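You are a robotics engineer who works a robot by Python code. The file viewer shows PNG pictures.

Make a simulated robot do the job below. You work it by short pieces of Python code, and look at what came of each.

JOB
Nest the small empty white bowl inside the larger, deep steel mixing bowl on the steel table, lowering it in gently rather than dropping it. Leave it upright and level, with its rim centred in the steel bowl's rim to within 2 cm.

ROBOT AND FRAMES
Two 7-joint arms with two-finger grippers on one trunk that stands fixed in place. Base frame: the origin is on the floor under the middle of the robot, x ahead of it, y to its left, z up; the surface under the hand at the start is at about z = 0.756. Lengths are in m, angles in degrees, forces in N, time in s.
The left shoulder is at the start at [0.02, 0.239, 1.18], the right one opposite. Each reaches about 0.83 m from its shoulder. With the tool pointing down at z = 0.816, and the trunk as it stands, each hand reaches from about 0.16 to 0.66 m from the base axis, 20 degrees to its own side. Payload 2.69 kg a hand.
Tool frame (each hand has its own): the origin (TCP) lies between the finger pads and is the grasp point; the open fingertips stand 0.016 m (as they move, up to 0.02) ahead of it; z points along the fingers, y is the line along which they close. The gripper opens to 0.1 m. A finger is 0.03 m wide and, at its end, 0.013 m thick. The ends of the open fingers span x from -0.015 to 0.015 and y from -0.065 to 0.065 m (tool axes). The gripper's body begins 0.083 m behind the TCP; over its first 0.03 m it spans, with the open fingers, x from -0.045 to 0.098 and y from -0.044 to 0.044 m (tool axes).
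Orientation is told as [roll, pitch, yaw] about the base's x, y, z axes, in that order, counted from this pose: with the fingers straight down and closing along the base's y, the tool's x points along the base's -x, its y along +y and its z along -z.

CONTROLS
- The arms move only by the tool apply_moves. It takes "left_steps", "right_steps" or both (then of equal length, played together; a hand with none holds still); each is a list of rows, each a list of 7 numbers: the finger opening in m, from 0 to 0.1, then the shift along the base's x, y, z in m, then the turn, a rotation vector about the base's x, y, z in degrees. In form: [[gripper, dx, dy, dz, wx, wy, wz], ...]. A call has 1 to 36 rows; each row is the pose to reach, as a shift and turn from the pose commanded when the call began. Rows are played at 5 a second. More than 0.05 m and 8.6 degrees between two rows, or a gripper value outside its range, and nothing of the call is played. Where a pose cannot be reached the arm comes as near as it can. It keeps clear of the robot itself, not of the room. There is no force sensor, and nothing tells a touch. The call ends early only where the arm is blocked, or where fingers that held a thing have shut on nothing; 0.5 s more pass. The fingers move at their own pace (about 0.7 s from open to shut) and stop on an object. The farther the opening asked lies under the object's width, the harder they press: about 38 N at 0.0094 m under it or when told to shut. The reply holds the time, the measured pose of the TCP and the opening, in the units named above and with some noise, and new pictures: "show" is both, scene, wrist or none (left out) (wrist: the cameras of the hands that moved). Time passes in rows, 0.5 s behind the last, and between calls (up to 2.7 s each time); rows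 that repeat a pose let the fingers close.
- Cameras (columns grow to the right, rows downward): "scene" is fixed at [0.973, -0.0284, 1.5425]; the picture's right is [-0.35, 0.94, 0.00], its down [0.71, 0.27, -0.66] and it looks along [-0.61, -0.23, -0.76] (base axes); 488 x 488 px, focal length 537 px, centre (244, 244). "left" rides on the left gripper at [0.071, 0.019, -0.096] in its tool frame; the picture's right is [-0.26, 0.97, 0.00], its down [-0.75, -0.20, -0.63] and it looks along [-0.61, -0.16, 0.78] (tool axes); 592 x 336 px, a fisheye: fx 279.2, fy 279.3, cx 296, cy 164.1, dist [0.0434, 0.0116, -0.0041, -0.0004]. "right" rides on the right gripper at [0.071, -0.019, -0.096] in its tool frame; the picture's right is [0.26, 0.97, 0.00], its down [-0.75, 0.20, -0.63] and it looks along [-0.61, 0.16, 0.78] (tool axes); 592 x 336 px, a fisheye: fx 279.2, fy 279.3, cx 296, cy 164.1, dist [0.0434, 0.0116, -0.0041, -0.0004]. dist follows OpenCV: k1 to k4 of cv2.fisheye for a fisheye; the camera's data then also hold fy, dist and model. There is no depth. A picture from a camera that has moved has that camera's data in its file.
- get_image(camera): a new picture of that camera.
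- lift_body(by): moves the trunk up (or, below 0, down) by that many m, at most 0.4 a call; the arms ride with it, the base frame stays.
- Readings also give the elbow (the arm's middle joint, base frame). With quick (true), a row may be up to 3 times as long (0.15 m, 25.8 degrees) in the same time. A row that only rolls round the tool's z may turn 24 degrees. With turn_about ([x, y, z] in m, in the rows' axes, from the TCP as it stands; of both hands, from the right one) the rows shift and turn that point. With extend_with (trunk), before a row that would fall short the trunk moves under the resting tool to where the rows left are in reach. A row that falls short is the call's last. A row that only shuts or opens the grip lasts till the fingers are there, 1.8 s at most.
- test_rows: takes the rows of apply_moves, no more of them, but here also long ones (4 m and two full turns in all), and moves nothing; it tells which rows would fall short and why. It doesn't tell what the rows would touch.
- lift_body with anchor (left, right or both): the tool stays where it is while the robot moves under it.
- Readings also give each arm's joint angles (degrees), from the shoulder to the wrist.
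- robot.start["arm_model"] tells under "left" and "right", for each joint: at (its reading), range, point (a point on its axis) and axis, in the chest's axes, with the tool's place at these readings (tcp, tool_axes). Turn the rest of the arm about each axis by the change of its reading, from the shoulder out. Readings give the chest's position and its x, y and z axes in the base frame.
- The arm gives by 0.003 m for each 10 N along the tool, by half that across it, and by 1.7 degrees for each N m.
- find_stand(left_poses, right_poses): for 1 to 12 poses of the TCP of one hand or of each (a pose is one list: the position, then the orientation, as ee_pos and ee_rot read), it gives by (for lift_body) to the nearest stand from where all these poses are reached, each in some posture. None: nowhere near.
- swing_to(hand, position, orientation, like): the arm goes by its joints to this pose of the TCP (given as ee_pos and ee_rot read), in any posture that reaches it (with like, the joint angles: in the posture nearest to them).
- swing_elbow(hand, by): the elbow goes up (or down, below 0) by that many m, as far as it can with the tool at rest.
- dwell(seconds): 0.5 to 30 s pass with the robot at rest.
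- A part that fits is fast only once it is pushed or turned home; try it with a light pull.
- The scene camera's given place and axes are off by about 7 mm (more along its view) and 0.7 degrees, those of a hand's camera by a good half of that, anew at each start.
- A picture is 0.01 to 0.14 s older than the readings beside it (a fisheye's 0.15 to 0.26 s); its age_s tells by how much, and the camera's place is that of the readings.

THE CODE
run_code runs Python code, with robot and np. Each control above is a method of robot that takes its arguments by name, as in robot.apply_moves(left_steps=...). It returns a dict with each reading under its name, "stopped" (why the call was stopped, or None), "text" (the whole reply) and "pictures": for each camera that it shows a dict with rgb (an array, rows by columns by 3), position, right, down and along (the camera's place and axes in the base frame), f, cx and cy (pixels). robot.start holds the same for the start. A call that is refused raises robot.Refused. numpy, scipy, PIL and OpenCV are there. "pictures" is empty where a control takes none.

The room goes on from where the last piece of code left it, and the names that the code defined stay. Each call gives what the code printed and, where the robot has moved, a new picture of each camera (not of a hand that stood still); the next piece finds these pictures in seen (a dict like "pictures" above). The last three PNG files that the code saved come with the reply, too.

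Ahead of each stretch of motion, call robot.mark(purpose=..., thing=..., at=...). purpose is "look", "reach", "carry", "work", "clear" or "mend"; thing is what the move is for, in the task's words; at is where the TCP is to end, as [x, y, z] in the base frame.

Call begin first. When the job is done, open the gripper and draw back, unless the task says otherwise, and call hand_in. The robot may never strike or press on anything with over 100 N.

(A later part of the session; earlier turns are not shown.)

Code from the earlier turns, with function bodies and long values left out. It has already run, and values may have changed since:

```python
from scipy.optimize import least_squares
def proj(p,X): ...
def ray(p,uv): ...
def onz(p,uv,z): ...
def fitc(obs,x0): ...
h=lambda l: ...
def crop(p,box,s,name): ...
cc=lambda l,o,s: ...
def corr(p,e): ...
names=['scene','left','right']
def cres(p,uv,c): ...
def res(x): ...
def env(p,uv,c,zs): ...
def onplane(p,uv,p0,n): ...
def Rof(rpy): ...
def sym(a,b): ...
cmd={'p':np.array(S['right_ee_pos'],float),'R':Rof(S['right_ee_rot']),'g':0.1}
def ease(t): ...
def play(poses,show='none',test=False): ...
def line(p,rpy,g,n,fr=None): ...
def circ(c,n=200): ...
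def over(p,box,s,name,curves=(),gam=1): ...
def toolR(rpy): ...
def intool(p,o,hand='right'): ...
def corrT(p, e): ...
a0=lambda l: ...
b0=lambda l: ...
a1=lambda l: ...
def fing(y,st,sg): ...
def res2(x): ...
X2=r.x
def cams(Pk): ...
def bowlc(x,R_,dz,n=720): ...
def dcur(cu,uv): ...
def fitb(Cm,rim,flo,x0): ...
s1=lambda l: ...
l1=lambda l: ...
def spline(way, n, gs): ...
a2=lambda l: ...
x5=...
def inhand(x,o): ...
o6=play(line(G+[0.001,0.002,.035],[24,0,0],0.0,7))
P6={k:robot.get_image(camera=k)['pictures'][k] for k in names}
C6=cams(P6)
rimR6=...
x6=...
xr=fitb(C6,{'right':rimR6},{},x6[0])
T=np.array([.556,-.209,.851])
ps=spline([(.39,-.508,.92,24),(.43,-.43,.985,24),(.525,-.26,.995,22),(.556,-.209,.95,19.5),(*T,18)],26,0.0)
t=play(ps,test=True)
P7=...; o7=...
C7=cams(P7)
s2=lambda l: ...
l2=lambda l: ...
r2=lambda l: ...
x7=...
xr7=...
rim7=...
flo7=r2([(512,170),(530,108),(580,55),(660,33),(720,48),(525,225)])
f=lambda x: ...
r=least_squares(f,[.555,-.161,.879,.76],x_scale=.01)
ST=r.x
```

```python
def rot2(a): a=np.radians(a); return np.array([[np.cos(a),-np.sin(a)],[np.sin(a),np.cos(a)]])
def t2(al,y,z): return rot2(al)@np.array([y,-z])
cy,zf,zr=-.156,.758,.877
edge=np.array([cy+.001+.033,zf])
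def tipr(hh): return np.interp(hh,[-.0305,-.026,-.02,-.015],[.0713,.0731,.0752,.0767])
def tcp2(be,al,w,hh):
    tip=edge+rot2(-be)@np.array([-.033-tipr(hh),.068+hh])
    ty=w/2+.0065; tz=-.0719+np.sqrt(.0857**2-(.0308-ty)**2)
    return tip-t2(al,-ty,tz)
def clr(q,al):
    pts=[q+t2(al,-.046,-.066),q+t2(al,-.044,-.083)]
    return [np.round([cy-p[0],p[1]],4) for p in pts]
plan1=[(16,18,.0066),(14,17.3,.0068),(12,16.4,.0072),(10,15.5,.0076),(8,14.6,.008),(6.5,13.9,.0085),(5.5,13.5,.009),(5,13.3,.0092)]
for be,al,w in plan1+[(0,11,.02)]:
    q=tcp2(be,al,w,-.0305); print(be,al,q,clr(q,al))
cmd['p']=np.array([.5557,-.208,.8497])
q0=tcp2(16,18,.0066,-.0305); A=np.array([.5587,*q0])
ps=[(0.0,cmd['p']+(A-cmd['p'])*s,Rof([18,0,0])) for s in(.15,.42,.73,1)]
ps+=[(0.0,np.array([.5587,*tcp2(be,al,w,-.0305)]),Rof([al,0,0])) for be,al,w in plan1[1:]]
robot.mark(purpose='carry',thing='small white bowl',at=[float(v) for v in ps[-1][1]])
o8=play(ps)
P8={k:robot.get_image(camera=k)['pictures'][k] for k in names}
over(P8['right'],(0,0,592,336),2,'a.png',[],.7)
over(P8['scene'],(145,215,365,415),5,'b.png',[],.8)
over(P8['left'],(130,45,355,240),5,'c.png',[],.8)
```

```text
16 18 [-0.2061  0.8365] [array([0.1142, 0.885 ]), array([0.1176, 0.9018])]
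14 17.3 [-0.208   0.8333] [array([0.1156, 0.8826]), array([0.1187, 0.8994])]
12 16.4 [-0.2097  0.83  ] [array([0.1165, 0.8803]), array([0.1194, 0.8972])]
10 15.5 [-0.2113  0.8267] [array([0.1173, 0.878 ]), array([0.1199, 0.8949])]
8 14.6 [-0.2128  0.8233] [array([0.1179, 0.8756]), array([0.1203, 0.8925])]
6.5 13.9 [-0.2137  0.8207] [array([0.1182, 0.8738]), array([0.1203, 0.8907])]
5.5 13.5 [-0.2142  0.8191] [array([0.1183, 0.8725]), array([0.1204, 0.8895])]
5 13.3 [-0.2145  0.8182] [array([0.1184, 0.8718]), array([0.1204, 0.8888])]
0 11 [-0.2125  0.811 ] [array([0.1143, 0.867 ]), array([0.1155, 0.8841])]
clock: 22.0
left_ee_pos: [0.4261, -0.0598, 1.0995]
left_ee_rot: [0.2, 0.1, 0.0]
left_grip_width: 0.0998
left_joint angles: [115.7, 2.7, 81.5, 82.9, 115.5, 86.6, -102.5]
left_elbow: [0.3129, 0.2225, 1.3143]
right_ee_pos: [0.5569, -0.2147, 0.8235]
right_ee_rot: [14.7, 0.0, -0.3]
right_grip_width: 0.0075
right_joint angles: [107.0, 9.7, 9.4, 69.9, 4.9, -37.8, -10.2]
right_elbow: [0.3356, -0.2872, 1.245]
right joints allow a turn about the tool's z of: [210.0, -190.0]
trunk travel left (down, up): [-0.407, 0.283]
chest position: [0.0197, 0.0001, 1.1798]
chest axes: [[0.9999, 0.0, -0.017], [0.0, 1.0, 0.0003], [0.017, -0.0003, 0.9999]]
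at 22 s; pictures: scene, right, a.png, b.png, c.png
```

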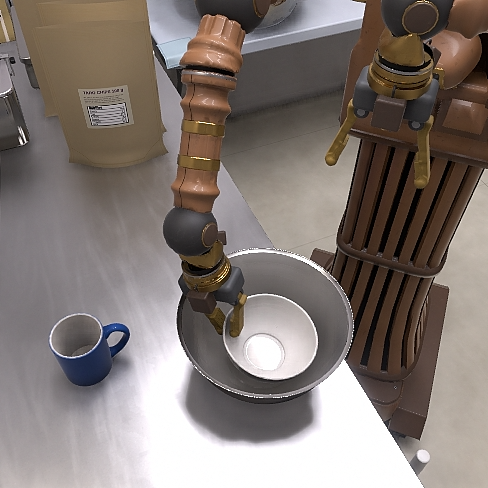

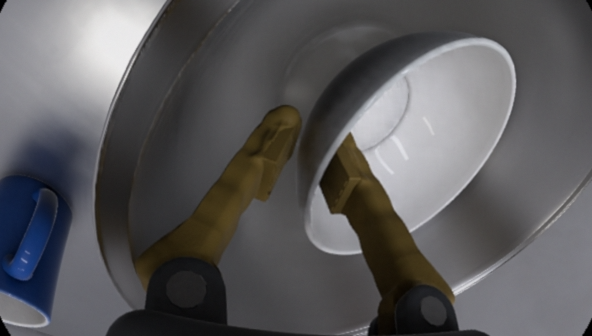

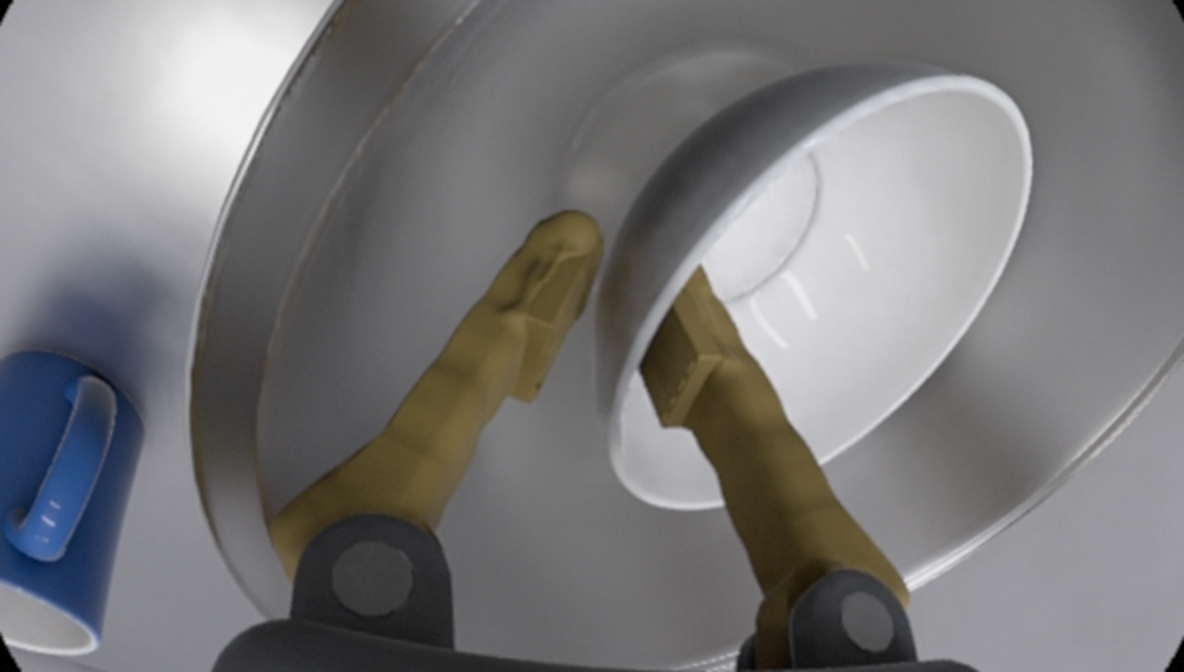

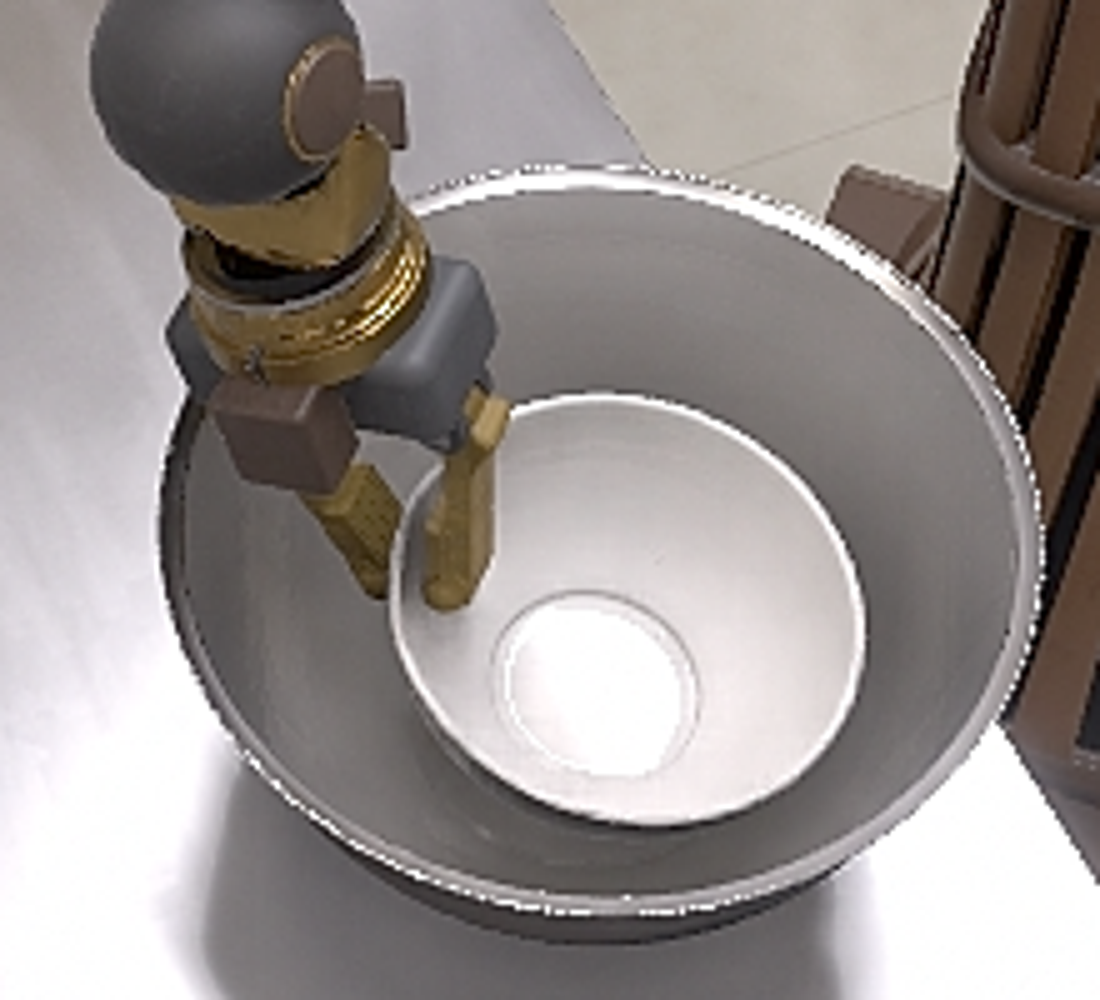

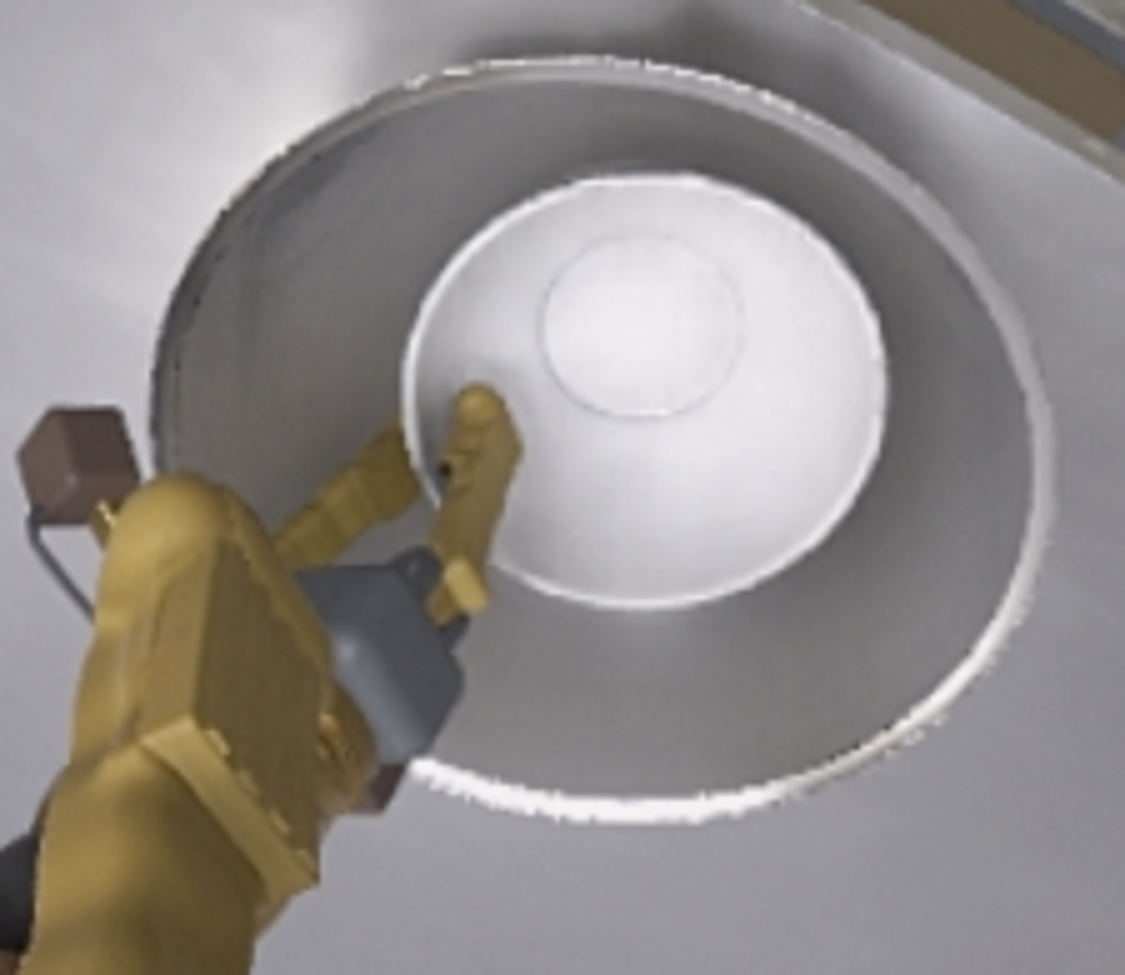

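```python
qe=tcp2(0,11,.024,-.026); E=np.array([.5587,*qe]); print(E,clr(qe,11))
base=line(E,[11,0,0],0,8)
ws=[.012,.012,.0155,.019,.0225,.026,.031,.04]
ps=[(w,p,R) for w,(_,p,R) in zip(ws,base)]
robot.mark(purpose='carry',thing='small white bowl',at=[float(v) for v in E])
o9=play(ps)
P9={k:robot.get_image(camera=k)['pictures'][k] for k in names}
over(P9['right'],(0,0,592,336),2,'a.png',[],.7)
over(P9['scene'],(145,215,365,415),5,'b.png',[],.8)
over(P9['left'],(130,45,355,240),5,'c.png',[],.8)
```

```text
[ 0.5587 -0.2124  0.8162] [array([0.1142, 0.8722]), array([0.1154, 0.8893])]
clock: 23.7
left_ee_pos: [0.4266, -0.0595, 1.0995]
left_ee_rot: [0.1, 0.1, 0.0]
left_grip_width: 0.0998
left_joint angles: [115.7, 2.8, 81.5, 82.9, 115.5, 86.6, -102.5]
left_elbow: [0.3129, 0.2225, 1.3143]
right_ee_pos: [0.5579, -0.2117, 0.818]
right_ee_rot: [11.0, 0.1, -0.2]
right_grip_width: 0.0406
right_joint angles: [106.8, 6.3, 7.1, 69.6, 4.1, -37.3, -7.1]
right_elbow: [0.3371, -0.2707, 1.2427]
right joints allow a turn about the tool's z of: [200.0, -190.0]
trunk travel left (down, up): [-0.407, 0.283]
chest position: [0.0202, 0.0004, 1.1797]
chest axes: [[0.9998, 0.0, -0.0175], [0.0, 1.0, 0.0], [0.0175, 0.0, 0.9998]]
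at 24 s; pictures: scene, right, a.png, b.png, c.png
```

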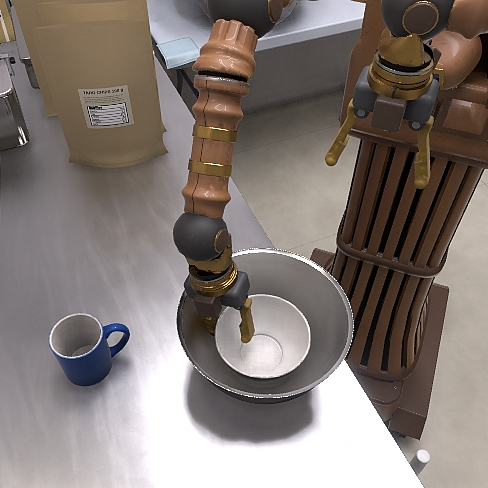

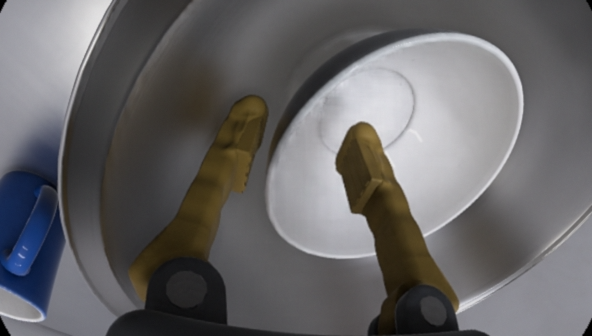

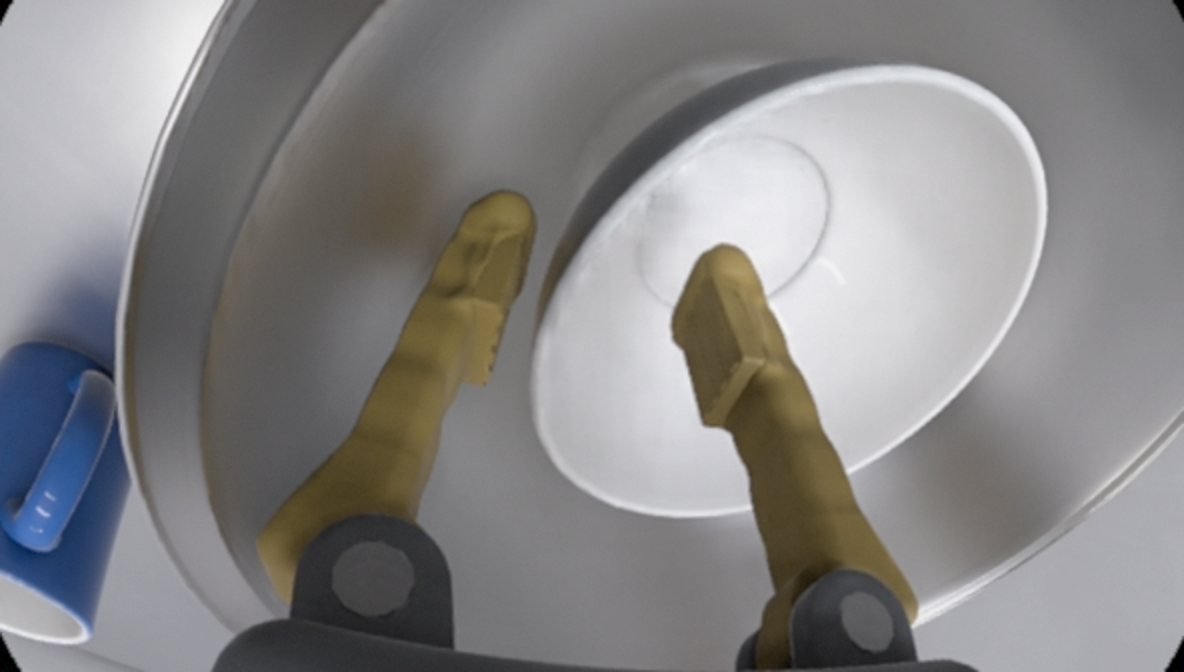

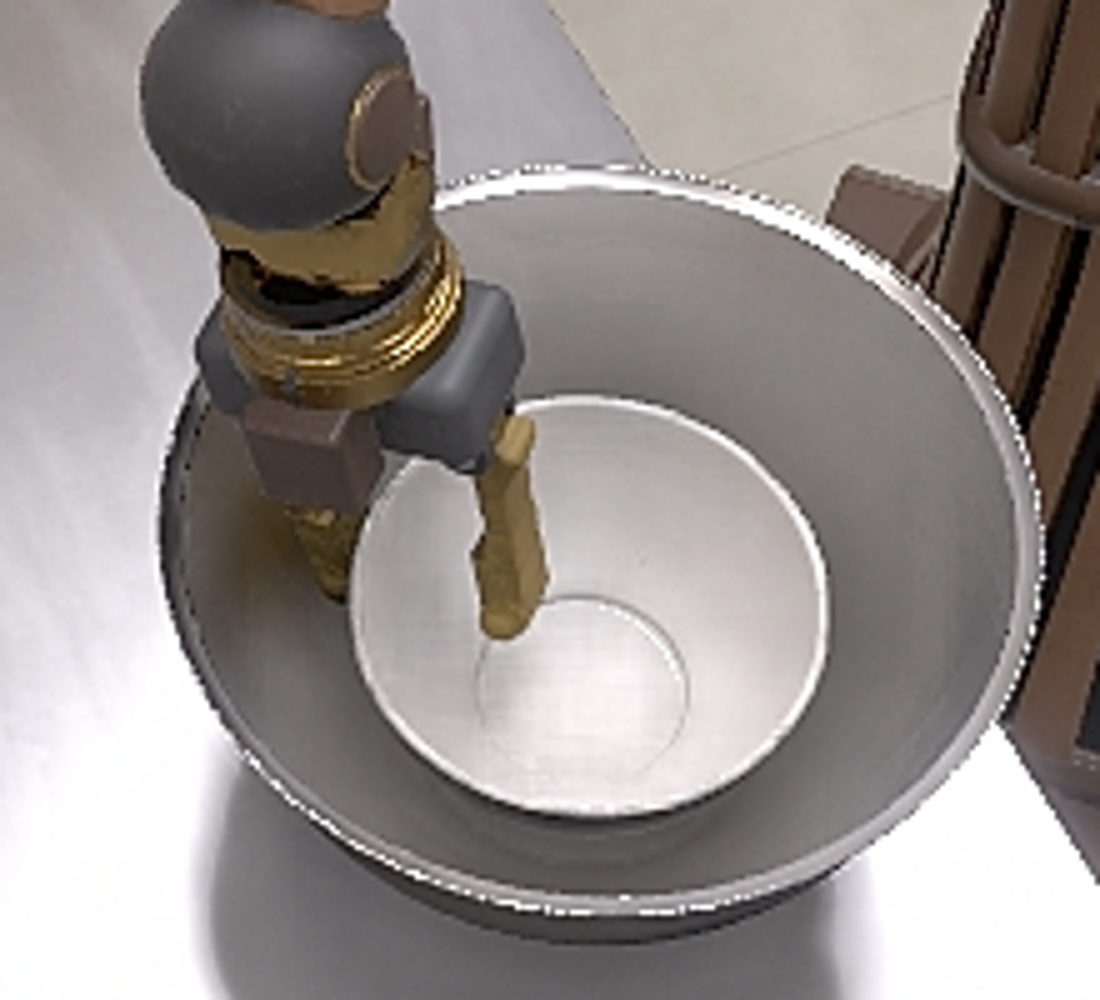

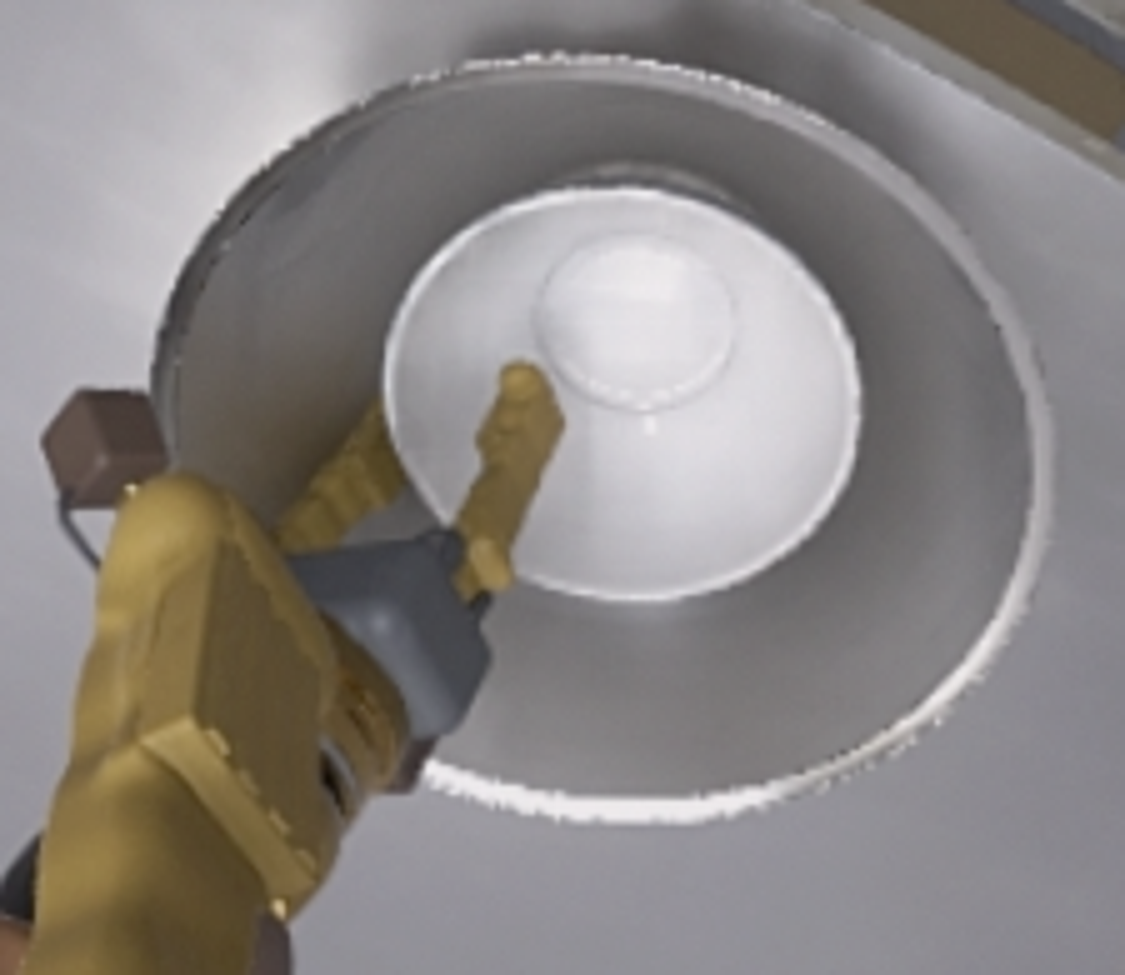

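```python
C9=cams(P9)
x9=fitb(C9,{'scene':s2([(590,393),(720,428),(800,510),(831,610),(785,738),(690,805),(595,820),(470,785),(385,700),(350,590)]),
 'left':l2([(383,385),(425,265),(520,198),(610,184),(760,230),(835,310),(861,410),(810,538),(720,592),(640,603),(540,587)])},
 {'scene':s2([(478,690),(585,595),(689,692),(655,622)]),'left':l2([(533,315),(640,412),(738,322),(635,232)])},[.555,-.16,.826,0,0])
xr9=fitb(C9,{'right':r2([(1048,200),(1020,115),(950,72),(880,64),(780,90),(680,150),(590,240),(531,380),(570,480),(690,518),(880,455),(980,370),(1030,280)])},{'right':r2([(760,135),(830,195),(810,260),(770,295)])},x9[0])
print(x9,'steel',X2[6:9]); print(xr9,'steel',ST)
if np.linalg.norm(x9[0][:2]-X2[6:8])<.01:
    end=(.50,-.30,1.04,5)
    ps=spline([(.5587,-.219,.85,11),(.555,-.228,.93,10),end],14,0)
    ws=[.04,.04,.046,.054,.064,.076,.088]+[.1]*7
    ps=[(w,p,R) for w,(_,p,R) in zip(ws,ps)]
    robot.mark(purpose='clear',thing='small white bowl',at=list(end[:3]))
    o10=play(ps)
    PA={k:robot.get_image(camera=k)['pictures'][k] for k in names}; CA=cams(PA)
    cu=[bowlc(x9[0],X2[3],0,60),circ(X2[6:10],80)]
    over(CA['scene'],(145,215,365,415),5,'b.png',cu,.8)
    over(CA['left'],(130,45,355,240),5,'c.png',cu,.8)
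```

```text
(array([ 0.5557, -0.1597,  0.8287, -1.9124, -0.3495]), np.float64(0.5344660066489203)) steel [ 0.5551 -0.1612  0.8799]
(array([ 0.5588, -0.1565,  0.826 , -1.4339,  0.2683]), np.float64(0.5537955415645434)) steel [ 0.5593 -0.1561  0.8761  0.7584]
clock: 26.8
left_ee_pos: [0.4264, -0.0596, 1.0995]
left_ee_rot: [0.1, 0.1, 0.0]
left_grip_width: 0.0998
left_joint angles: [115.7, 2.7, 81.5, 82.9, 115.5, 86.6, -102.5]
left_elbow: [0.3129, 0.2225, 1.3143]
right_ee_pos: [0.4996, -0.3004, 1.0414]
right_ee_rot: [5.0, 0.0, -0.2]
right_grip_width: 0.1003
right_joint angles: [144.1, 10.7, -3.2, 92.7, -2.0, -50.3, -7.4]
right_elbow: [0.2312, -0.3006, 1.4178]
right joints allow a turn about the tool's z of: [170.0, -200.0]
trunk travel left (down, up): [-0.407, 0.283]
chest position: [0.02, 0.0003, 1.1797]
chest axes: [[0.9999, 0.0, -0.0173], [0.0, 1.0, 0.0001], [0.0173, -0.0001, 0.9999]]
at 27 s; pictures: scene, right, b.png, c.png
```

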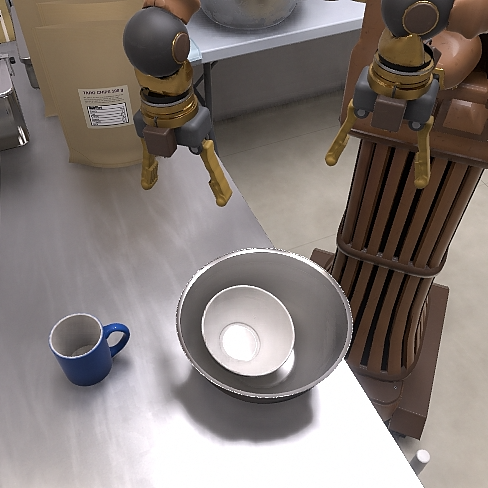

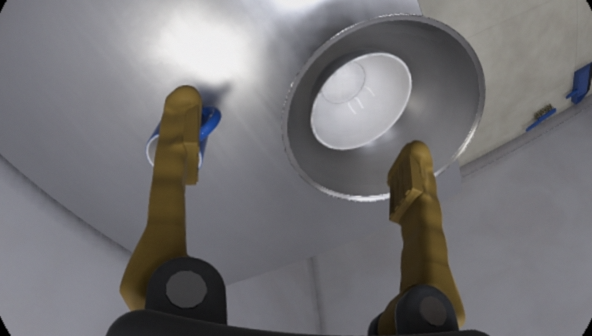

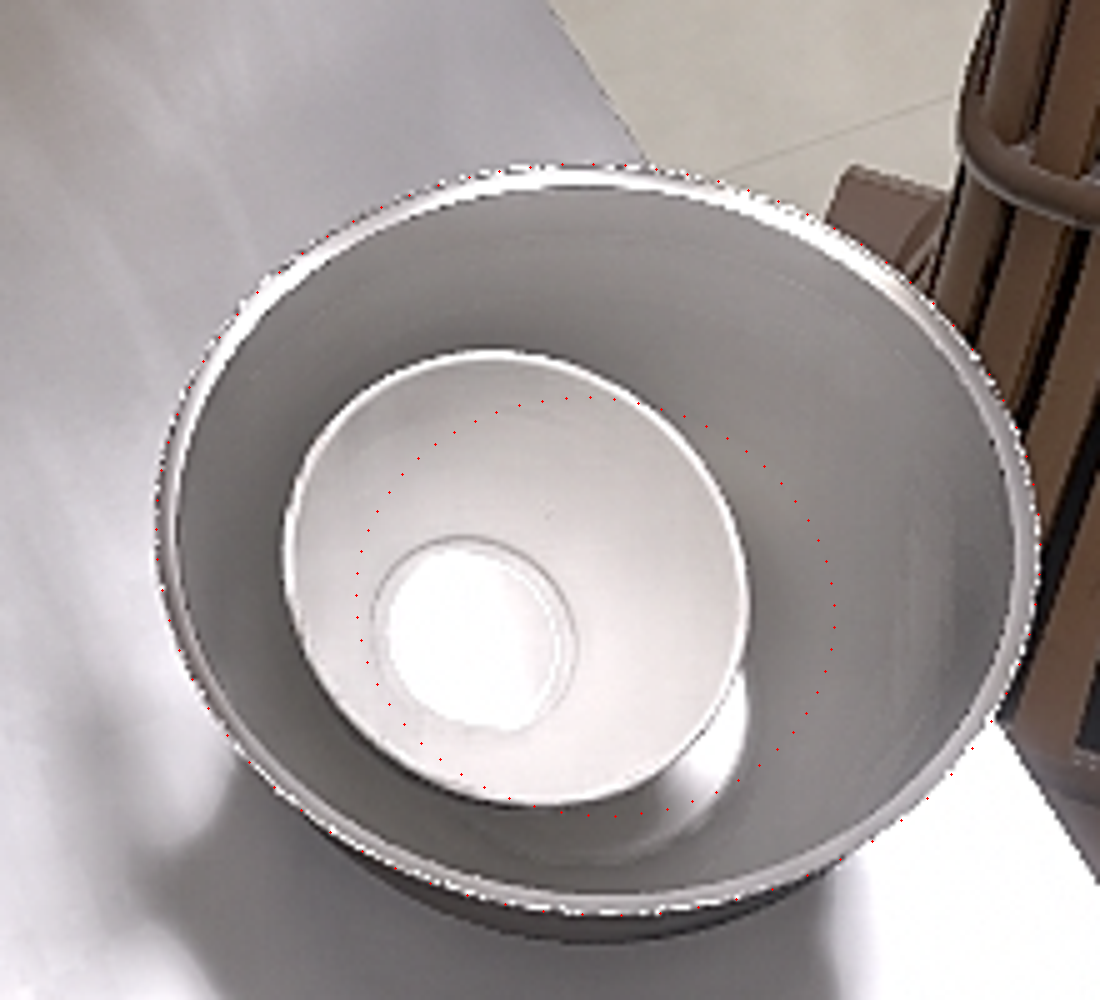

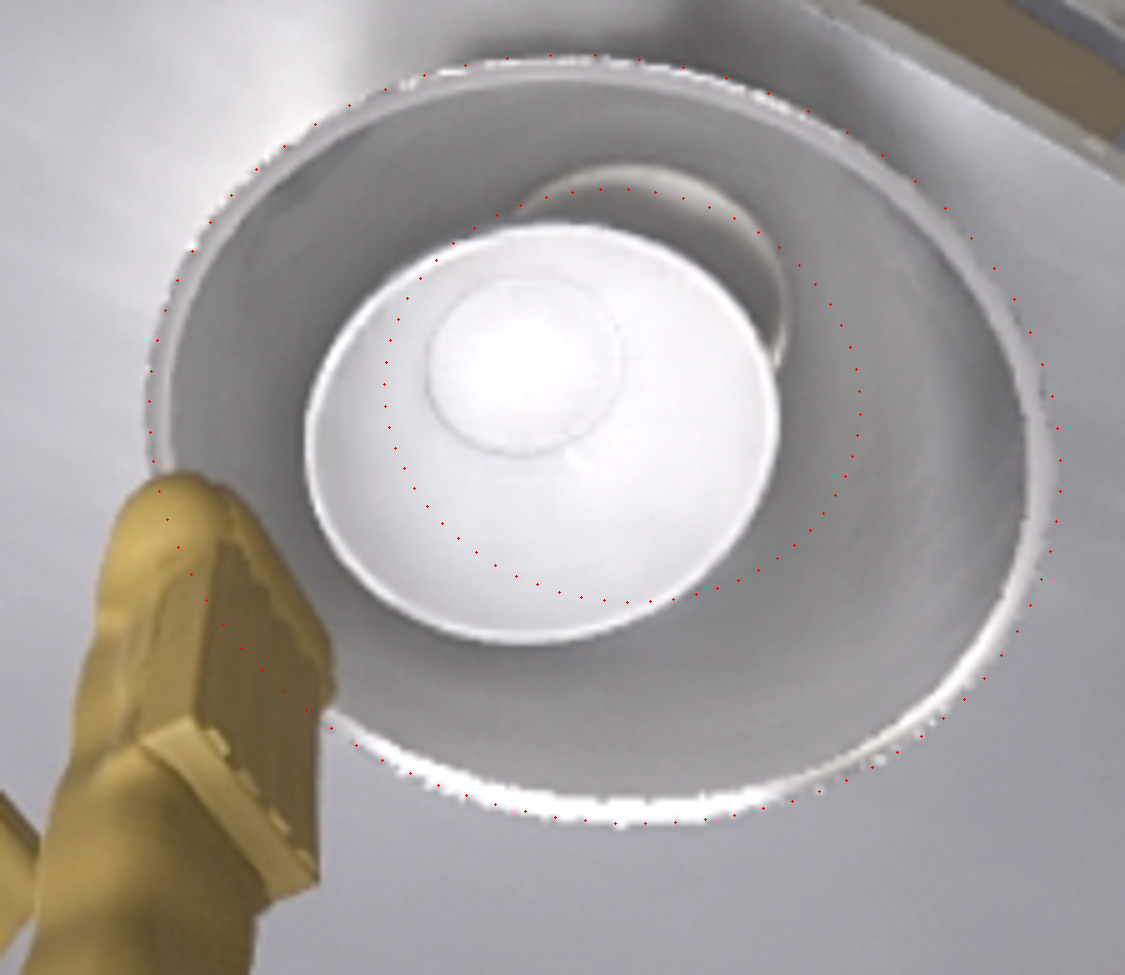

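```python
xA=fitb(CA,{'scene':s2([(495,348),(620,382),(705,468),(750,600),(700,738),(620,792),(545,806),(420,778),(330,695),(282,555),(310,440),(390,373)]),
 'left':l2([(303,445),(345,325),(450,247),(560,222),(680,255),(755,332),(781,420),(735,548),(640,622),(530,647),(410,617),(330,540)])},
 {'scene':s2([(371,620),(465,537),(578,645),(548,575),(405,557)]),'left':l2([(426,368),(520,457),(622,358),(525,277),(455,435)])},[.555,-.18,.83,-5,0])
print(xA)
F_=bowlc(xA[0],.033,-.068); print('foot low',F_[np.argmin(F_[:,2])],'high',F_[np.argmax(F_[:,2])],'centre',F_.mean(0))
sb=fitc([(CA['scene'],s2([(155,530),(1040,560),(590,163),(600,915),(283,265),(930,297),(880,838),(290,802)])),(CA['left'],l2([(146,400),(1055,470),(570,55),(640,826),(283,150),(890,165),(1012,640),(480,800)]))],X2[6:10]); print(sb)
over(CA['right'],(270,0,500,215),5,'a.png',[bowlc(xA[0],X2[3],0,60),circ(X2[6:10],80)],.8)
over(P9['right'],(200,70,400,270),5,'b.png',[],.6)
print(inhand(xr9[0],o9))
```

```text
(array([  0.5589,  -0.1833,   0.8359, -16.4804,   2.5593]), np.float64(0.5902730873500313))
foot low [ 0.5608 -0.1714  0.7613] high [ 0.5511 -0.2339  0.7802] centre [ 0.5559 -0.2026  0.7707]
(array([ 0.5553, -0.1615,  0.8804,  0.1284]), array([-0.3,  0.3, -0.1,  0.1,  0.2,  0.6,  0.8, -0. ,  0.5, -1.3,  0.3,  0.6, -0.6, -0.4,  0. , -0.8]))
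(array([-0.0007,  0.0557,  0.0027]), array([-0.0028,  0.2153, -0.9765]))
at 27 s; pictures: a.png, b.png
```

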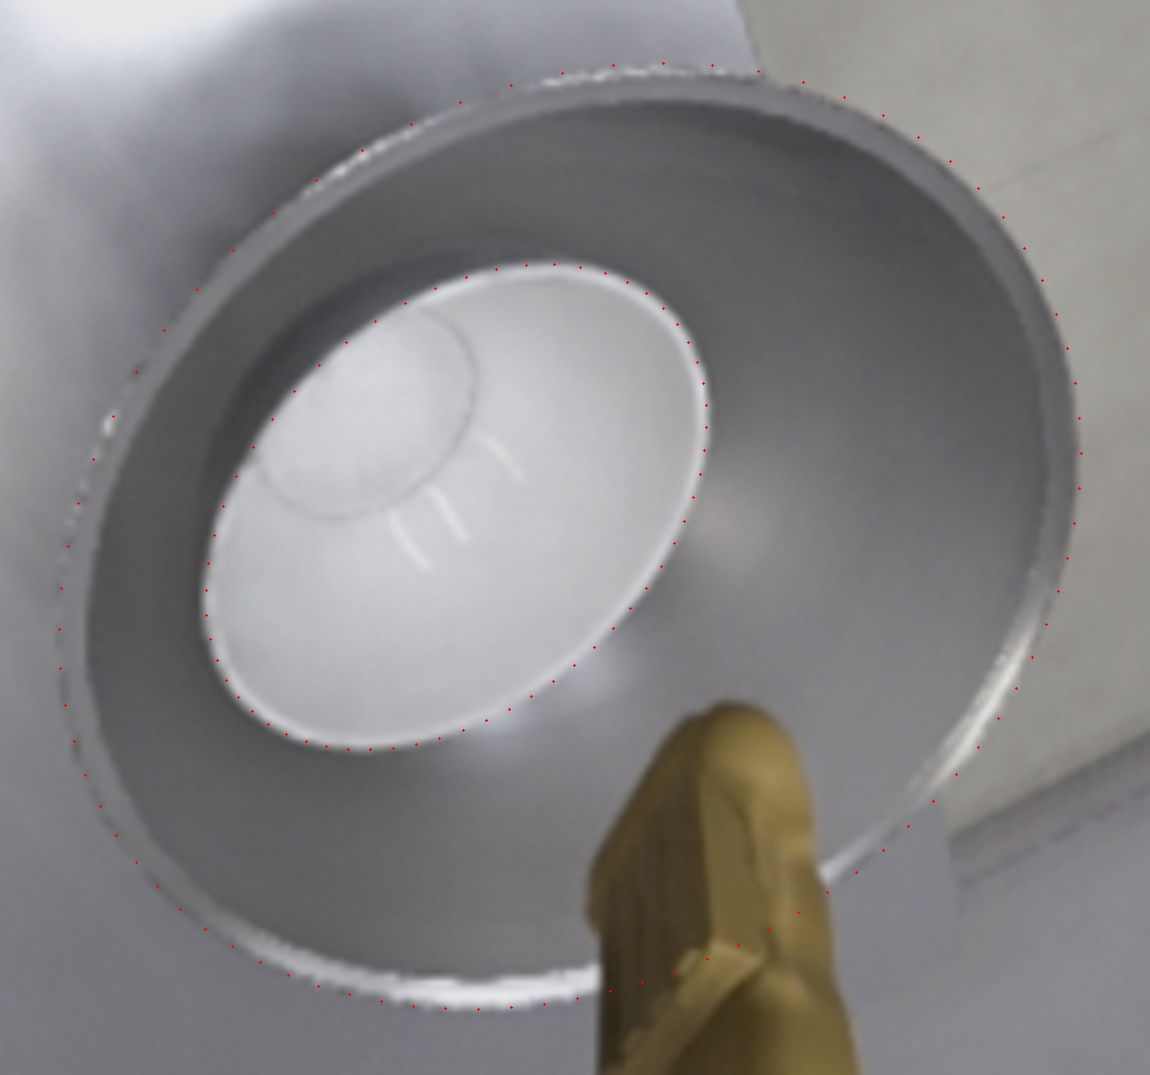

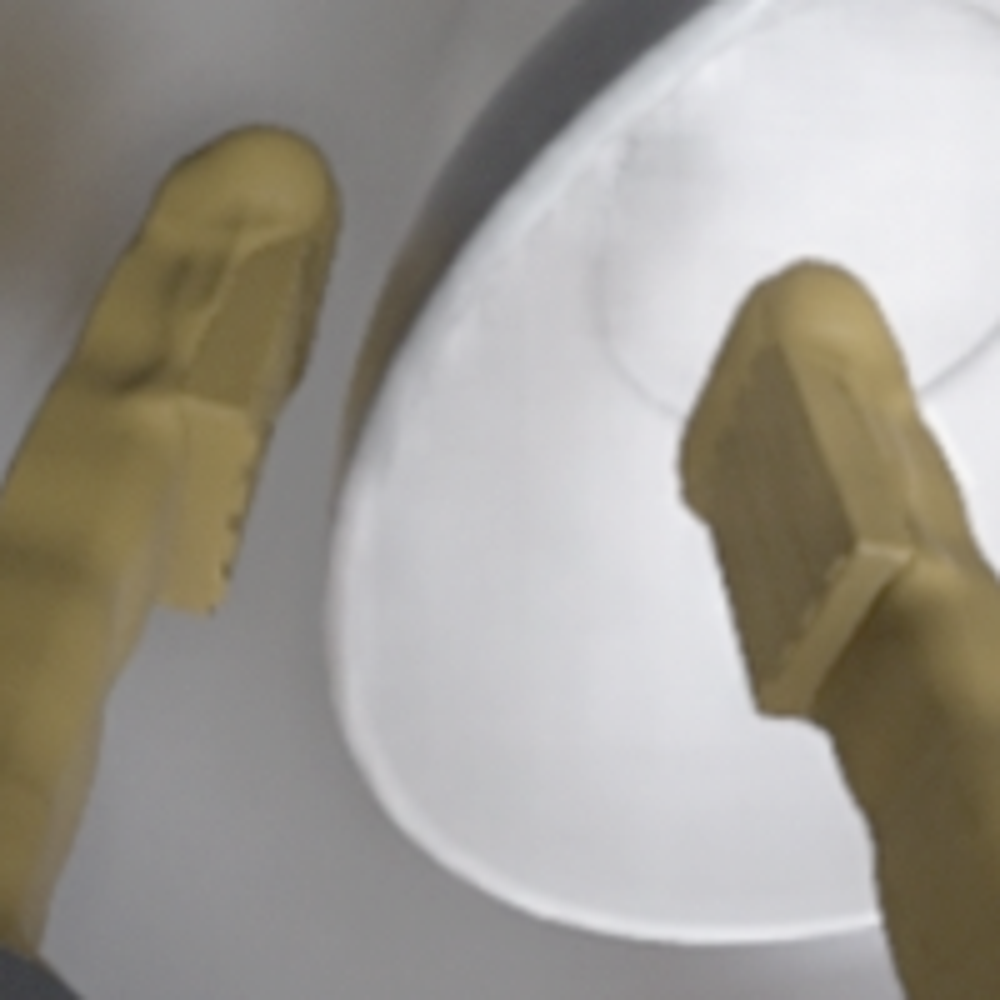

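```python
robot.mark(purpose='mend',thing='small white bowl',at=[.562,-.241,.849])
ps=spline([(.553,-.247,.95,1),(.562,-.241,.886,0)],10,.024)
oB=play(ps)
PB={k:robot.get_image(camera=k)['pictures'][k] for k in names}; CB=cams(PB)
xB0=xA[0]+[.003,.004,-.003,0,0]
over(CB['right'],(0,0,592,336),2,'a.png',[bowlc(xB0,X2[3],0,60),circ([.559,-.157,.876,.1283],80)],.7)
over(CB['scene'],(145,215,365,415),5,'b.png',[bowlc(xA[0],X2[3],0,60)],.8)
```

```text
clock: 29.4
left_ee_pos: [0.4265, -0.0595, 1.0995]
left_ee_rot: [0.1, 0.1, 0.1]
left_grip_width: 0.0998
left_joint angles: [115.7, 2.8, 81.5, 82.9, 115.5, 86.6, -102.5]
left_elbow: [0.3129, 0.2225, 1.3143]
right_ee_pos: [0.563, -0.2403, 0.887]
right_ee_rot: [-0.1, 0.3, 0.0]
right_grip_width: 0.0239
right_joint angles: [117.2, 0.2, 0.0, 74.6, -0.3, -41.8, 0.2]
right_elbow: [0.3201, -0.2405, 1.3]
right joints allow a turn about the tool's z of: [170.0, -200.0]
trunk travel left (down, up): [-0.407, 0.283]
chest position: [0.0201, 0.0003, 1.1797]
chest axes: [[0.9998, 0.0, -0.0174], [0.0, 1.0, 0.0001], [0.0174, -0.0001, 0.9998]]
at 29 s; pictures: scene, right, a.png, b.png
```

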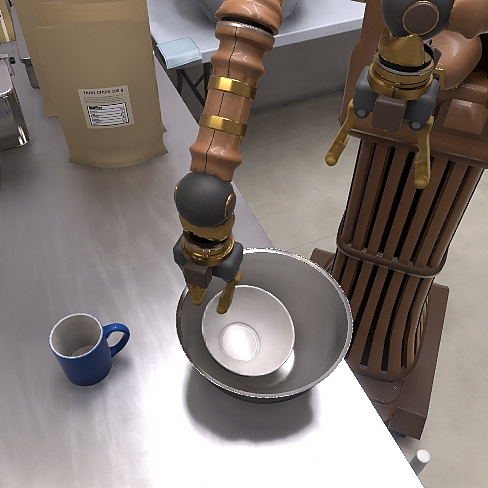

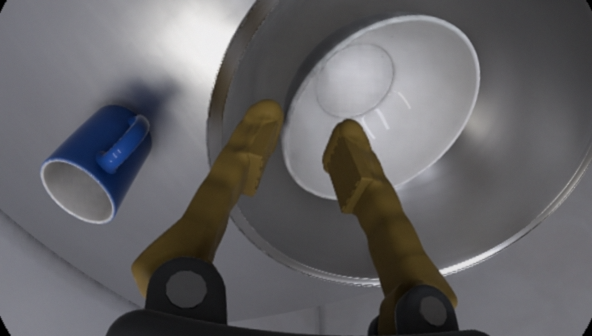

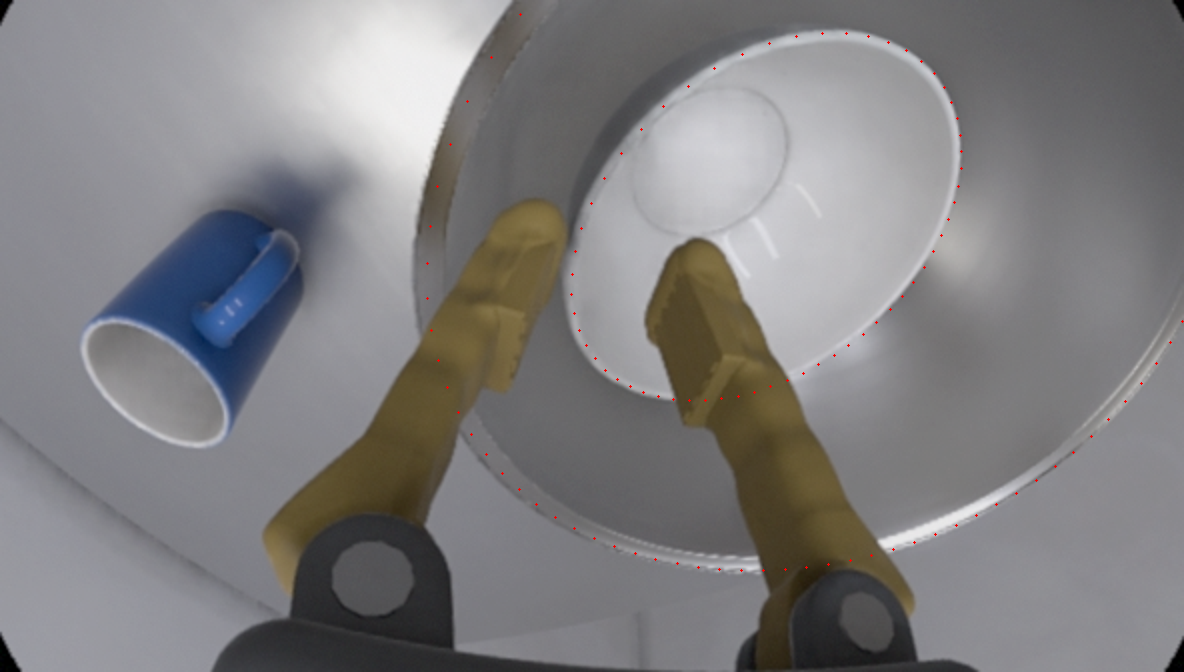

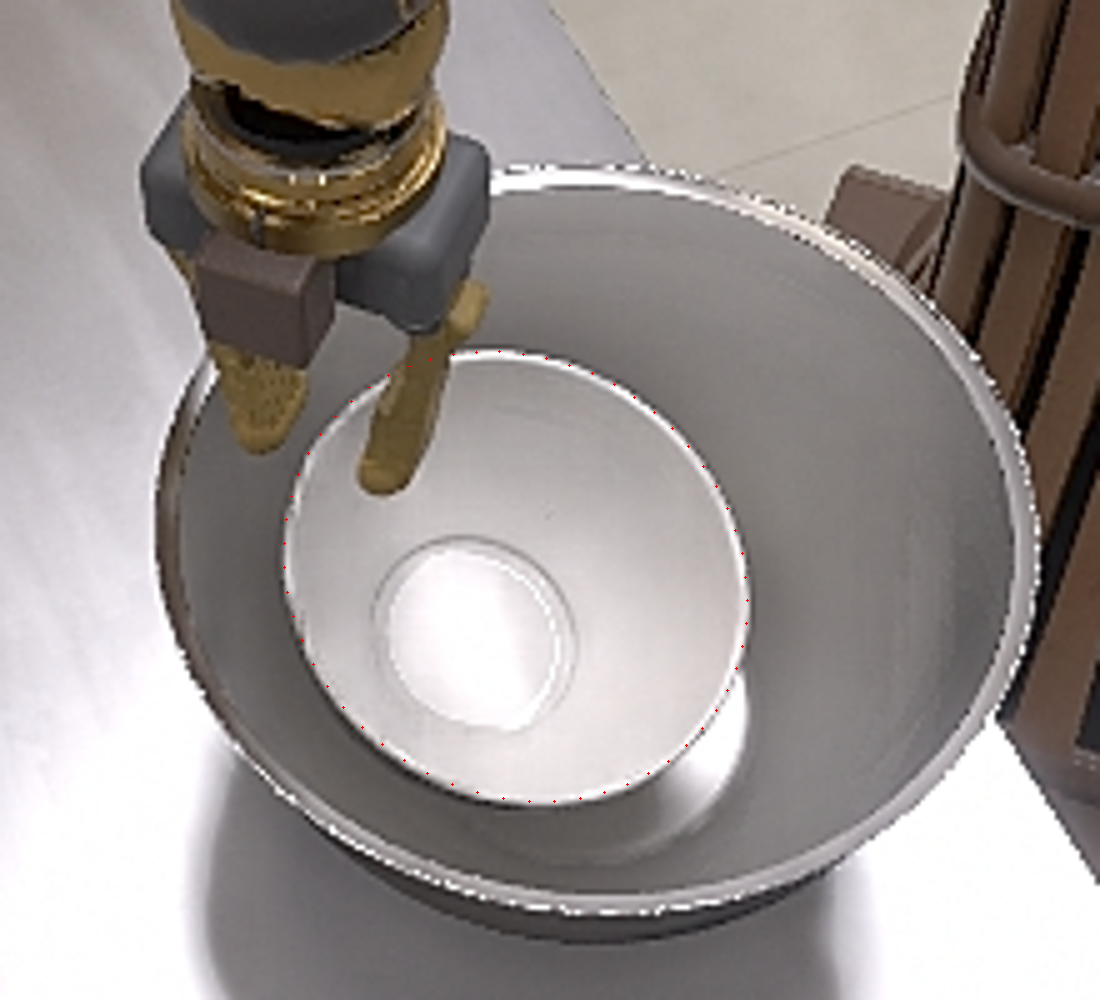

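```python
xB=fitb(CB,{'right':r2([(962,150),(940,72),(890,39),(835,29),(760,42),(680,88),(610,160),(564,280),(585,355),(650,398),(850,343),(920,272),(950,215)])},{'right':r2([(725,86),(788,145),(760,210),(690,236),(640,210)])},xB0)
print(xB,inhand(xB[0],oB))
for R_,dz in((.0732,0),(.0708,-.014),(.069,-.02)):
    F_=bowlc(xB[0],R_,dz); print(dz,F_[np.argmin(F_[:,1])])
rimB=r2([(510,0),(465,80),(430,170),(414,265),(420,330),(490,475),(580,535),(700,567),(750,571),(950,533),(1060,468),(1140,380),(1180,318)])
r=least_squares(lambda x:cres(CB['right'],rimB,np.r_[x,.1283]),[.559,-.157,.876],x_scale=.01); print('steel',r.x,np.round(r.fun,1)); STB=r.x
```

```text
(array([  0.561 ,  -0.1812,   0.8356, -16.7678,   2.843 ]), np.float64(0.6532762737198452)) (array([0.0017, 0.0592, 0.0513]), array([-0.0439,  0.2867, -0.957 ]))
0 [ 0.562  -0.2513  0.8567]
-0.014 [ 0.5613 -0.2531  0.8426]
-0.02 [ 0.561  -0.2531  0.8364]
steel [ 0.559  -0.1597  0.8772] [-1.6  1.   1.  -0.1  0.1 -1.4  0.6  1.4  0.7 -2.1 -2.3  1.   1.6]
at 29 s; pictures: none, as the robot has not moved
```

```python
cmd['p']=np.array([.5627,-.2404,.8866])
G2=np.array([.5615,-.2435,.8505])
robot.mark(purpose='mend',thing='small white bowl',at=list(G2))
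oC=play(spline([(.562,-.2435,.875,0),(*G2,0)],7,.024)+[(0.0,G2,Rof([0,0,0]))])
if oC['stopped'] is None and .003<oC['right_grip_width']<.014 and abs(oC['right_ee_pos'][2]-G2[2])<.006:
    robot.mark(purpose='mend',thing='small white bowl',at=[.561,-.211,.848])
    oD=play(spline([(.5613,-.231,.854,10.5),(.561,-.211,.848,17)],9,0.0))
PD={k:robot.get_image(camera=k)['pictures'][k] for k in names}; CD=cams(PD)
over(PD['right'],(0,0,592,336),2,'a.png',[],.7)
over(PD['scene'],(145,215,365,415),5,'b.png',[],.8)
over(PD['left'],(130,45,355,240),5,'c.png',[],.8)
```

```text
clock: 32.0
left_ee_pos: [0.4267, -0.0596, 1.0994]
left_ee_rot: [0.1, 0.1, 0.0]
left_grip_width: 0.0998
left_joint angles: [115.7, 2.8, 81.5, 82.9, 115.5, 86.6, -102.5]
left_elbow: [0.3129, 0.2225, 1.3143]
right_ee_pos: [0.5617, -0.2446, 0.8504]
right_ee_rot: [0.0, -0.3, -0.3]
right_grip_width: 0.0047
right_joint angles: [112.6, 0.8, 0.0, 73.1, -0.4, -38.2, -0.1]
right_elbow: [0.3285, -0.2427, 1.2752]
right joints allow a turn about the tool's z of: [190.0, -200.0]
trunk travel left (down, up): [-0.407, 0.283]
chest position: [0.0203, 0.0003, 1.1797]
chest axes: [[0.9998, 0.0, -0.0176], [0.0, 1.0, 0.0001], [0.0176, -0.0001, 0.9998]]
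clock: 34.4
left_ee_pos: [0.4267, -0.0596, 1.0994]
left_ee_rot: [0.1, 0.1, 0.0]
left_grip_width: 0.0998
left_joint angles: [115.7, 2.8, 81.5, 82.9, 115.5, 86.6, -102.5]
left_elbow: [0.3129, 0.2225, 1.3143]
right_ee_pos: [0.5612, -0.2123, 0.8492]
right_ee_rot: [16.8, 0.1, 0.0]
right_grip_width: 0.0047
right_joint angles: [110.0, 11.4, 10.9, 71.4, 4.2, -40.1, -10.2]
right_elbow: [0.3295, -0.2938, 1.2604]
right joints allow a turn about the tool's z of: [210.0, -190.0]
trunk travel left (down, up): [-0.407, 0.283]
chest position: [0.0204, 0.0003, 1.1797]
chest axes: [[0.9998, 0.0, -0.0176], [0.0, 1.0, 0.0001], [0.0176, -0.0001, 0.9998]]
at 34 s; pictures: scene, right, a.png, b.png, c.png
```

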